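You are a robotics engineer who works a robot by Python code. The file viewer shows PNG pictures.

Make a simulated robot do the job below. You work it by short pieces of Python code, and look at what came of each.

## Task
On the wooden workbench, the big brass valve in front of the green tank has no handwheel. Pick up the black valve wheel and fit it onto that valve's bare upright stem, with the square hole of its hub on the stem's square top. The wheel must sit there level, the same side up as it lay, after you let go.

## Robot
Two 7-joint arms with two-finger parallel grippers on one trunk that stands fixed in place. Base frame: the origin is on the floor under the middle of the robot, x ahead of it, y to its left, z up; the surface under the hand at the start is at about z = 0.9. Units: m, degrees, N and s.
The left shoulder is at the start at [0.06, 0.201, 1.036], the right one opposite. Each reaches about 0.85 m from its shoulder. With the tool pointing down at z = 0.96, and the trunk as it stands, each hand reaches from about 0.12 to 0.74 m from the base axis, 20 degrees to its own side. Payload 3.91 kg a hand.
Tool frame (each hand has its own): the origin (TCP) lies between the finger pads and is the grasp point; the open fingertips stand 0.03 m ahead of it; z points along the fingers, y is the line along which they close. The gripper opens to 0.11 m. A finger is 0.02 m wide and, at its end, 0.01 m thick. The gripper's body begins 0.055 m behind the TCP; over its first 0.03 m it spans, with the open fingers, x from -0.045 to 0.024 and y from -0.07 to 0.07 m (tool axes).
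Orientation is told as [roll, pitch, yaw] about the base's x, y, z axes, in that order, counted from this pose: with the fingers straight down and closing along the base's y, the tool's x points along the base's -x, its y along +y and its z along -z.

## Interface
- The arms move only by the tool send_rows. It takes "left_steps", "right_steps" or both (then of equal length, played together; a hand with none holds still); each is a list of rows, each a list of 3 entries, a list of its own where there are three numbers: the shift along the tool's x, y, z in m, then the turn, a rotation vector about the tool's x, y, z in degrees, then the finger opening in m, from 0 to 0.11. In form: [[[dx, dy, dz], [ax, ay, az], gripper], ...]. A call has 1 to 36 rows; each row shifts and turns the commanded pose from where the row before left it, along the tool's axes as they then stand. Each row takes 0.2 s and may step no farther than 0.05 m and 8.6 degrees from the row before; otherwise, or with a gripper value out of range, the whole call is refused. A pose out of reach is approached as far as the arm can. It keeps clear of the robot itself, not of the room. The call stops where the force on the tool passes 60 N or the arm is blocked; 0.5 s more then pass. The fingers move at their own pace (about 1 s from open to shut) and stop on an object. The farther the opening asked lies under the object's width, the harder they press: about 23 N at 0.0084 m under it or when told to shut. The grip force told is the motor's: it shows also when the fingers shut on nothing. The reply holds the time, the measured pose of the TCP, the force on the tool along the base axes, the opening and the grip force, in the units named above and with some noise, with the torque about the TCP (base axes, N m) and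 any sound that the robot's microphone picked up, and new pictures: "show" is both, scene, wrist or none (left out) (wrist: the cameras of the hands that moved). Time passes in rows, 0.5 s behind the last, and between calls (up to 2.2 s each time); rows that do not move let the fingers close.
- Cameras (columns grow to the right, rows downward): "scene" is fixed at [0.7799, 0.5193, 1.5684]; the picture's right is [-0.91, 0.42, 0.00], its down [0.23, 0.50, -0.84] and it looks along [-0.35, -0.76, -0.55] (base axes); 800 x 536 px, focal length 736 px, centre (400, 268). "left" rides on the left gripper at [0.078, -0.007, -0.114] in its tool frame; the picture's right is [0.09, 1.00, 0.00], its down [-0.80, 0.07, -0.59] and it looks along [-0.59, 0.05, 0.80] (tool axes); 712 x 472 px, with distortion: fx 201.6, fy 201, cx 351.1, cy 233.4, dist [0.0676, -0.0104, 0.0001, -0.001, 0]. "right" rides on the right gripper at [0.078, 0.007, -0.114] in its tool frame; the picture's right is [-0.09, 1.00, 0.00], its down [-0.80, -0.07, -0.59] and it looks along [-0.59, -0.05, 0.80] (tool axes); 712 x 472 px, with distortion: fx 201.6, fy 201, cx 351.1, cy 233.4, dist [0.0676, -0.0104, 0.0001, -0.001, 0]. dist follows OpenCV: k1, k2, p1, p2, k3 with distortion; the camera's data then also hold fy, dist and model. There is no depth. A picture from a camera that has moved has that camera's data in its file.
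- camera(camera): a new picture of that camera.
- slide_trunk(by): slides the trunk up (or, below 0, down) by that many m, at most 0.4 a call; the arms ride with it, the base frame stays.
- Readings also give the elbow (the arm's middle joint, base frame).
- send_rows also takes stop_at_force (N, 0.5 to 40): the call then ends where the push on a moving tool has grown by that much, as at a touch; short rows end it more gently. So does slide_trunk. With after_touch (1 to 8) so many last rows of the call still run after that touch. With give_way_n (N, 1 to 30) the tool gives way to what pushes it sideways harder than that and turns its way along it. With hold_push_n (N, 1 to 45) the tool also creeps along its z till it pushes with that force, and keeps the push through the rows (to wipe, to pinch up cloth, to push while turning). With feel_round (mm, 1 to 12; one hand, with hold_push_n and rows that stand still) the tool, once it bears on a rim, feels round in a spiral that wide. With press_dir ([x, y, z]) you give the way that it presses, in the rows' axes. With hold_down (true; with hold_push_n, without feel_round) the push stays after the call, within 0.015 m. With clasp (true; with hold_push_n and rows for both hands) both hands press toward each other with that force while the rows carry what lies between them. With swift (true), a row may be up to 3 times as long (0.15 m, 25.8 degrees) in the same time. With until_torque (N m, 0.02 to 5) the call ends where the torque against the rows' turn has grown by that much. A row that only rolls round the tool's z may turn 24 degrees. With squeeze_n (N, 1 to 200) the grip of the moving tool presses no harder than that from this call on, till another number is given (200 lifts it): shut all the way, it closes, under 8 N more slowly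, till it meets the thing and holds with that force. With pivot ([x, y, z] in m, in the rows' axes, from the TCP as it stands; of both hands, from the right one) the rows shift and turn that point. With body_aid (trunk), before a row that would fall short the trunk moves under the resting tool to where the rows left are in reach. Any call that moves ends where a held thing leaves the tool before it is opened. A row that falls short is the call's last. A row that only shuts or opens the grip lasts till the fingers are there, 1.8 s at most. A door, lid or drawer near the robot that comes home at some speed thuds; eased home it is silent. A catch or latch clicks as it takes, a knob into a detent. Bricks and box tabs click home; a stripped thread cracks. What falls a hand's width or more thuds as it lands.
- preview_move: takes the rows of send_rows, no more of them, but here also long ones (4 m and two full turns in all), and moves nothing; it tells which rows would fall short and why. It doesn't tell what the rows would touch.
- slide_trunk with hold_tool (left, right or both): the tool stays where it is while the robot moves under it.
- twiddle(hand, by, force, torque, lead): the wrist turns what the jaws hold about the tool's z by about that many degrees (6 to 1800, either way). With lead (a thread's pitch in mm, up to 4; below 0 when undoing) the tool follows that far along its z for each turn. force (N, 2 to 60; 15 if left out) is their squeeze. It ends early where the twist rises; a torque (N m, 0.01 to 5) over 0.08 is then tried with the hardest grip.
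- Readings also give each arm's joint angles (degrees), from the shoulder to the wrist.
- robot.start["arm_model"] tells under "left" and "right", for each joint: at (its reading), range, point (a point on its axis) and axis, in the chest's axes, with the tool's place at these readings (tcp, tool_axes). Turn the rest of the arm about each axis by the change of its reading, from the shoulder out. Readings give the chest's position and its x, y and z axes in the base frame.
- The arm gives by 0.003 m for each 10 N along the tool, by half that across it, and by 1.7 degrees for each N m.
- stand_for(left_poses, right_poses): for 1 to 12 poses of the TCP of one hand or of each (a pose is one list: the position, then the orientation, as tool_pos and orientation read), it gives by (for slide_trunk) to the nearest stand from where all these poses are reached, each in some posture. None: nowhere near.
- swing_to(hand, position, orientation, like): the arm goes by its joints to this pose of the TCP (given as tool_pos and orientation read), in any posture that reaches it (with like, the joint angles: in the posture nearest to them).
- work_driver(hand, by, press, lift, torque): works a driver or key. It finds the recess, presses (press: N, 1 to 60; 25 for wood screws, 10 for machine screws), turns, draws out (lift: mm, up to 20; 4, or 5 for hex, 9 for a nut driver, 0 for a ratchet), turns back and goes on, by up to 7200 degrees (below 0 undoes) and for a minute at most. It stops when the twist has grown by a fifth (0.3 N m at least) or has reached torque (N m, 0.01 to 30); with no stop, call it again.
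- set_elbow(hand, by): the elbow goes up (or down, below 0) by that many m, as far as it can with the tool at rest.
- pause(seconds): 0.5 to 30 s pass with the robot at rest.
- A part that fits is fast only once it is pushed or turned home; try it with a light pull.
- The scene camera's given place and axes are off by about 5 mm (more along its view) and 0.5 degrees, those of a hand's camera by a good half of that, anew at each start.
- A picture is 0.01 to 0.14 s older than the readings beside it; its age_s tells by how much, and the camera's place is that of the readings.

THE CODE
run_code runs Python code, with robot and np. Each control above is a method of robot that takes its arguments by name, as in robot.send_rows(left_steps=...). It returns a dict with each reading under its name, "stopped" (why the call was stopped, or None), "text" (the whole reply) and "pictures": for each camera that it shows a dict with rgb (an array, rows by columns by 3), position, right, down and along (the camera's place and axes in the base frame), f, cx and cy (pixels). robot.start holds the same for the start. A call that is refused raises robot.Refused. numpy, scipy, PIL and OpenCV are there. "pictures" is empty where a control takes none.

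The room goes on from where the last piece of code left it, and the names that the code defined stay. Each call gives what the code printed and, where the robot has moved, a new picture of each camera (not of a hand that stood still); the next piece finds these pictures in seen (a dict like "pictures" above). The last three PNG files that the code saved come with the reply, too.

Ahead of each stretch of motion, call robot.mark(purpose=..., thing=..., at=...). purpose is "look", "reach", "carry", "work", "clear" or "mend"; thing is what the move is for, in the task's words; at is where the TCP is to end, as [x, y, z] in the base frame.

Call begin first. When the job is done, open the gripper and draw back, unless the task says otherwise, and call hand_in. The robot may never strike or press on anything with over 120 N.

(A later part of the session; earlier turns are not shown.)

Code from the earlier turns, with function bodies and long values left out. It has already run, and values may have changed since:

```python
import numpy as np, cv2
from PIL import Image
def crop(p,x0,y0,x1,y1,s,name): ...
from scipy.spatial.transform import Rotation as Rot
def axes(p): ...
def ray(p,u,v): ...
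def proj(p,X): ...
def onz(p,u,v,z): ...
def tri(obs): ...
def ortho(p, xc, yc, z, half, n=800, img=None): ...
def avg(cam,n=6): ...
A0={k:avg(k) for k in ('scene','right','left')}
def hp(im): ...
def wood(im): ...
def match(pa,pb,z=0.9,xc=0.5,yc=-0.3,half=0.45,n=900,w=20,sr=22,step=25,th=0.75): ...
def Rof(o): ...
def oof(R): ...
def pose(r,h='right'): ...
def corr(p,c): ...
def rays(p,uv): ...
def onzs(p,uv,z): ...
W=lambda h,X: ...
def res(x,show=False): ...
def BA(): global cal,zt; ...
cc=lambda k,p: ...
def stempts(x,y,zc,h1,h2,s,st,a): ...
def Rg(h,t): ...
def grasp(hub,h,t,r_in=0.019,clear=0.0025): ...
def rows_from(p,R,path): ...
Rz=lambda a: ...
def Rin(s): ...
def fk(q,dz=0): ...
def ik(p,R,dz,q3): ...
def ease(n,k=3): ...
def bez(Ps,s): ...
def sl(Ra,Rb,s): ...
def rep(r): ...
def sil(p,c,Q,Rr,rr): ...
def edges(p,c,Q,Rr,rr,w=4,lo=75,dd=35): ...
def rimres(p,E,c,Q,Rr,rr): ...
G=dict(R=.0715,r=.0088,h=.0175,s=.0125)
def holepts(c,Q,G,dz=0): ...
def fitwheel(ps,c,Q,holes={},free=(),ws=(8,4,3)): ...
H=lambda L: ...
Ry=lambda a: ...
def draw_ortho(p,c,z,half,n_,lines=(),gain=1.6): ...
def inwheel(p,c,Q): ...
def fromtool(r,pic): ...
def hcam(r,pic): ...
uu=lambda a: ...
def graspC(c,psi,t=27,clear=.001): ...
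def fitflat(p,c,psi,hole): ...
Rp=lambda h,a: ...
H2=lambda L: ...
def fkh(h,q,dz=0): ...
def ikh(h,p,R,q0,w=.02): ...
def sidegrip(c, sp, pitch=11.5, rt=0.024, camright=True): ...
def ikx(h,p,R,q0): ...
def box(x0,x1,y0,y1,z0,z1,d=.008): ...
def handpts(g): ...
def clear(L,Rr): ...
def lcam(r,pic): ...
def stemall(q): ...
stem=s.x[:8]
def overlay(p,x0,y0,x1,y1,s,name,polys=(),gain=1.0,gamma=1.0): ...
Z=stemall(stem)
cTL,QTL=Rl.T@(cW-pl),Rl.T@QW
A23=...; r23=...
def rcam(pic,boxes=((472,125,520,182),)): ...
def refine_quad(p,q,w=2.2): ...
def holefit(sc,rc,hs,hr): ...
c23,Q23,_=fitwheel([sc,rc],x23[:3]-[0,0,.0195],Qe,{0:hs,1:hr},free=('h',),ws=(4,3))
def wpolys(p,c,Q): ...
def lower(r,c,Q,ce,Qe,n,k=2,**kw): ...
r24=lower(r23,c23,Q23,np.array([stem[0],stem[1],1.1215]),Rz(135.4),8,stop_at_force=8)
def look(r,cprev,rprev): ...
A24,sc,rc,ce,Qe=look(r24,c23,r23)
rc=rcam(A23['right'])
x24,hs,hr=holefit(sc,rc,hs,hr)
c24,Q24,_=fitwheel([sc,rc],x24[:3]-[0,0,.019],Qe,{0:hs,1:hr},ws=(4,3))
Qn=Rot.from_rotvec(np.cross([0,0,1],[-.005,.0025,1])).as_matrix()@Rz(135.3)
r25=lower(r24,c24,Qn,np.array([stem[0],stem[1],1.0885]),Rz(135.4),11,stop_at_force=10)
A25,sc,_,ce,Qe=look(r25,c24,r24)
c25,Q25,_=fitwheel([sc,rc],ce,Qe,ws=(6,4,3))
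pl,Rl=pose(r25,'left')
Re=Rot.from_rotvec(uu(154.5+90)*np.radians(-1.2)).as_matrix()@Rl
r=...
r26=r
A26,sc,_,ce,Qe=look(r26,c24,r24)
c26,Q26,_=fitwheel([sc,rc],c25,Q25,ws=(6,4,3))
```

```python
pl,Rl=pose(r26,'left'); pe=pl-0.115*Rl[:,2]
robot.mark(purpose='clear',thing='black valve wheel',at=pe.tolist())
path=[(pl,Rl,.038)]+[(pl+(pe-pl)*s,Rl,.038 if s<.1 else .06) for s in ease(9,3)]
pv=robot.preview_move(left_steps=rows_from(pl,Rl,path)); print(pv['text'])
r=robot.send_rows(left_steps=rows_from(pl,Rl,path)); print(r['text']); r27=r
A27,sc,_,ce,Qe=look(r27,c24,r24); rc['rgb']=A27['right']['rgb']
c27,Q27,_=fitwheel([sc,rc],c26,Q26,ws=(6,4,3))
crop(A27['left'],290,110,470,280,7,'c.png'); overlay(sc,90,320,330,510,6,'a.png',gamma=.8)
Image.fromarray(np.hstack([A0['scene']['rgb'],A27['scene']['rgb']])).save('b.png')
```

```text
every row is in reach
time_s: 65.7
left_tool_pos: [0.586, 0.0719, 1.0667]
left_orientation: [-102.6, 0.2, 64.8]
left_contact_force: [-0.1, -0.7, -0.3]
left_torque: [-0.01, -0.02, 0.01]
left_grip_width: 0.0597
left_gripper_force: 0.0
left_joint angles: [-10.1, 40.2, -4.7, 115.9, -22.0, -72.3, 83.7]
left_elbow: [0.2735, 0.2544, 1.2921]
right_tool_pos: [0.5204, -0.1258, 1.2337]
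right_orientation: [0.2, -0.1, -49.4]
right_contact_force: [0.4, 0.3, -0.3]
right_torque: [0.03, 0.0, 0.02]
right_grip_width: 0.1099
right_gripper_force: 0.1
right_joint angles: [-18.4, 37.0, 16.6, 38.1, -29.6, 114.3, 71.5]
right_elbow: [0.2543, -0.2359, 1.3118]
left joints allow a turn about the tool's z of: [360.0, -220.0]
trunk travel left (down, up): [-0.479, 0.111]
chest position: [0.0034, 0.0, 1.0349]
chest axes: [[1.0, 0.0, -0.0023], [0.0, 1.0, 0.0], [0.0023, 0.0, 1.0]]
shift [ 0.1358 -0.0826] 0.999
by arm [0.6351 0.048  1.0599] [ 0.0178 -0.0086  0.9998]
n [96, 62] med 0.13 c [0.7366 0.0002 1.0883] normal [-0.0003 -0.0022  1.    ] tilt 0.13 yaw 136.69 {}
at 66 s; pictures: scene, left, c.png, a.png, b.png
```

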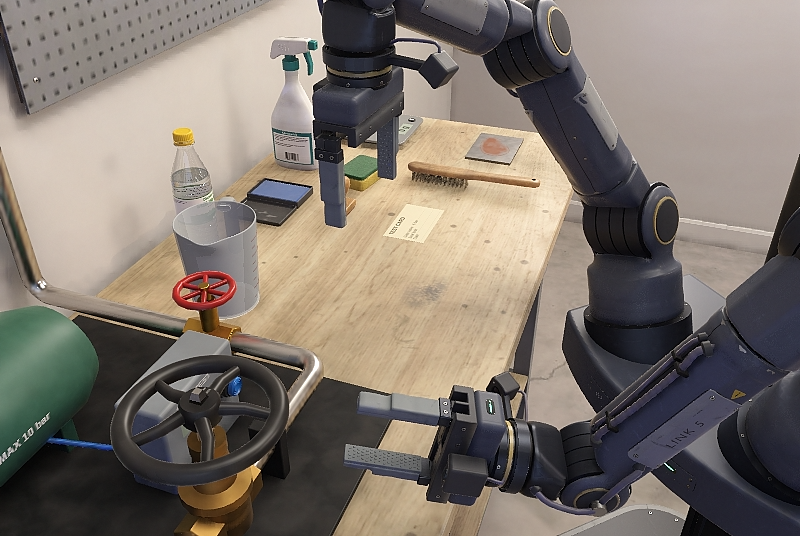

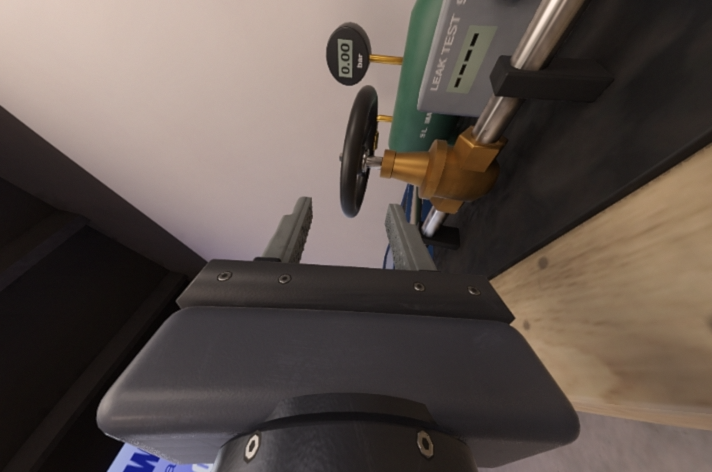

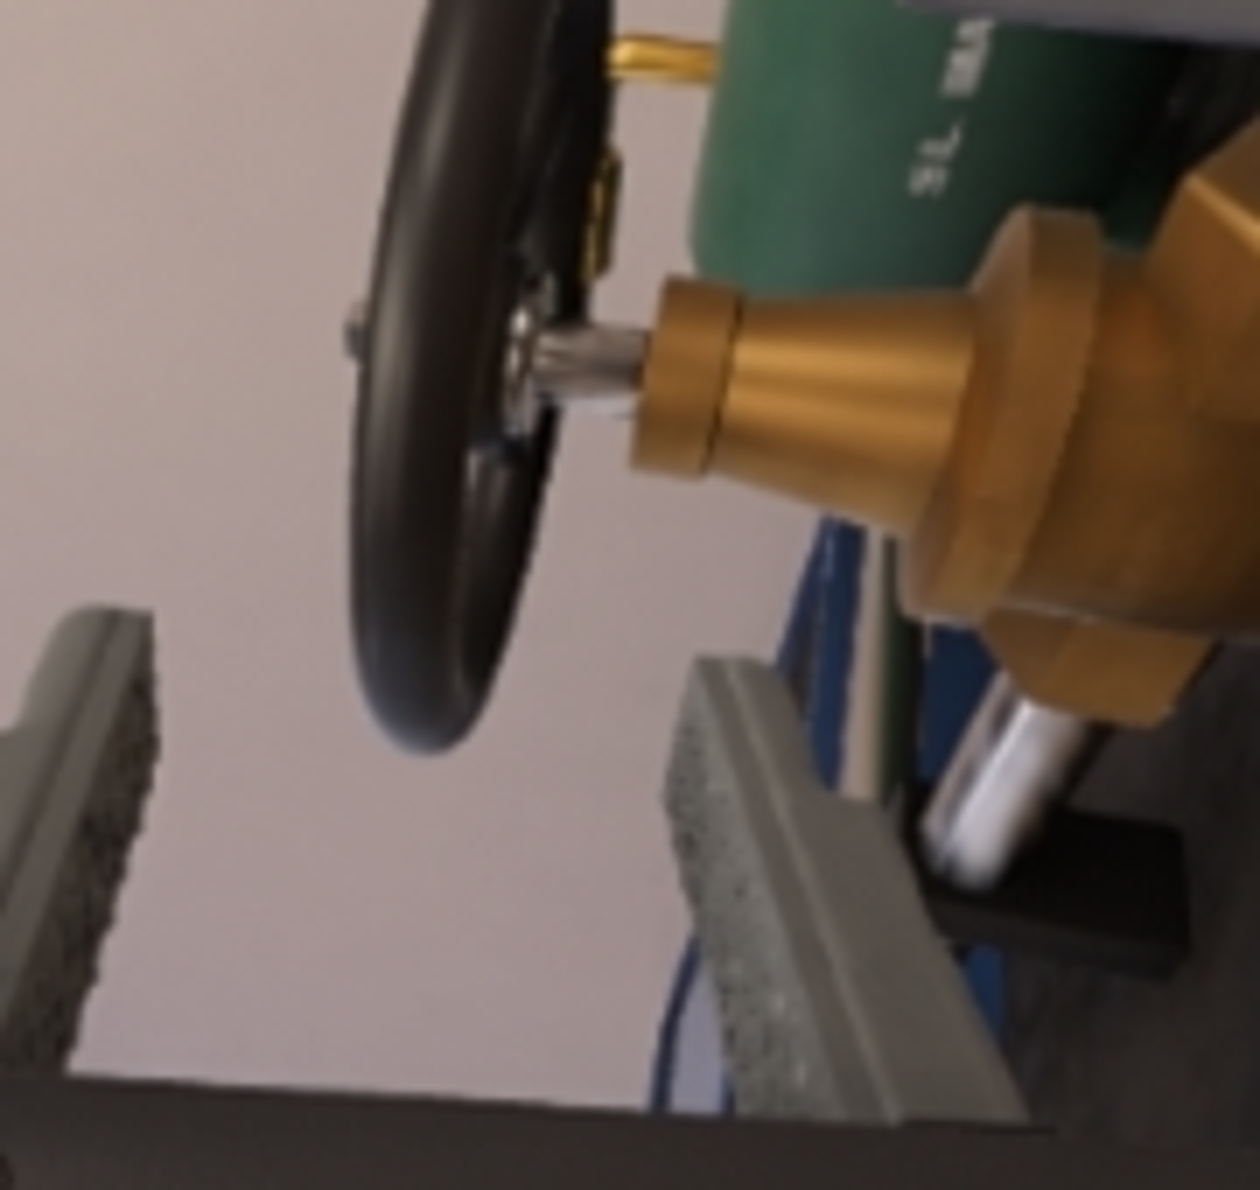

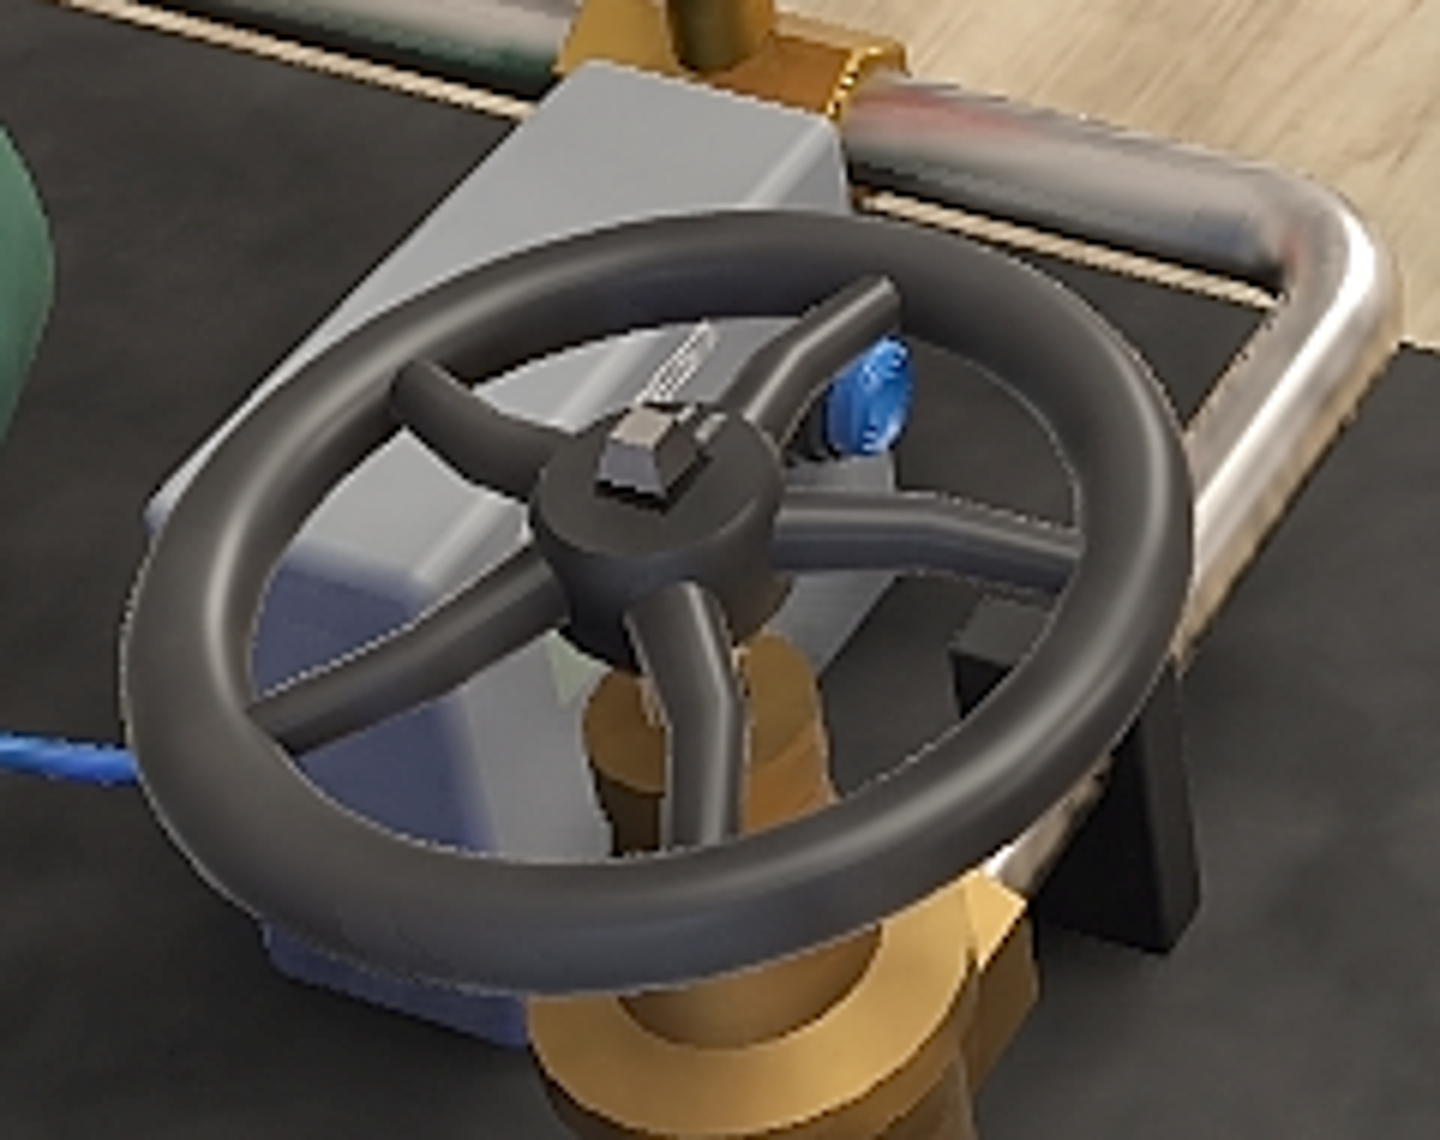

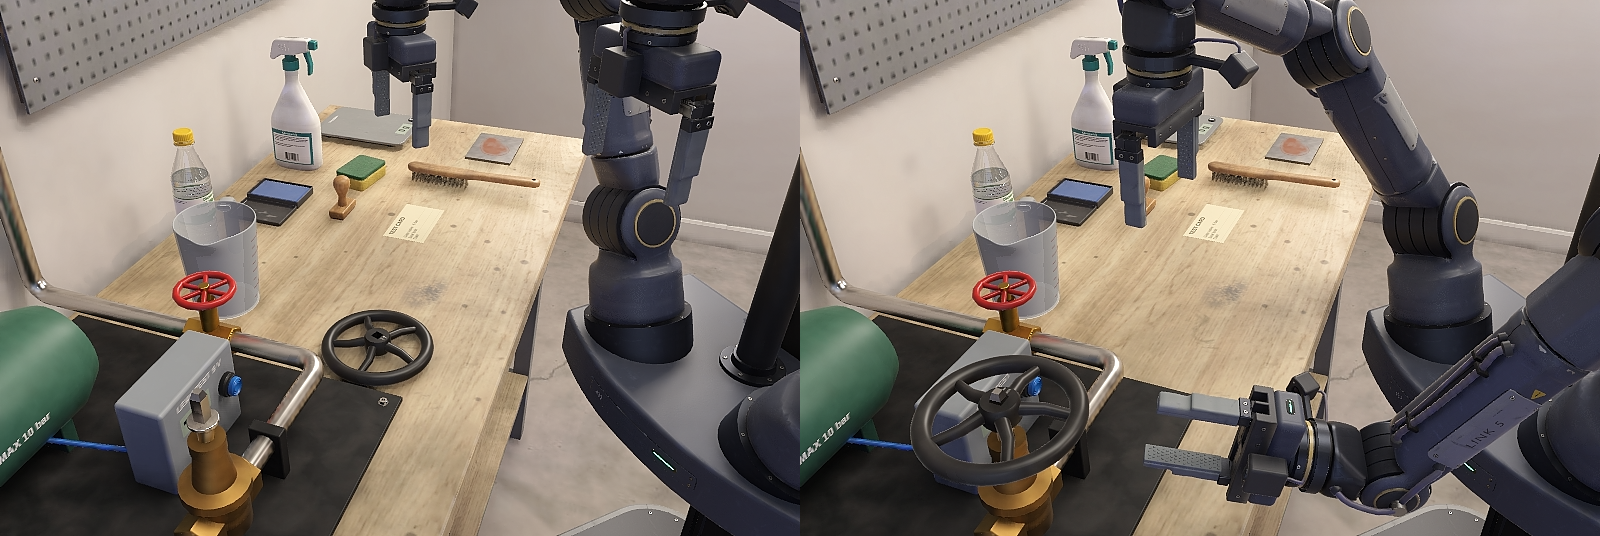

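Request:
hand_in()

```text
Handed in.
```

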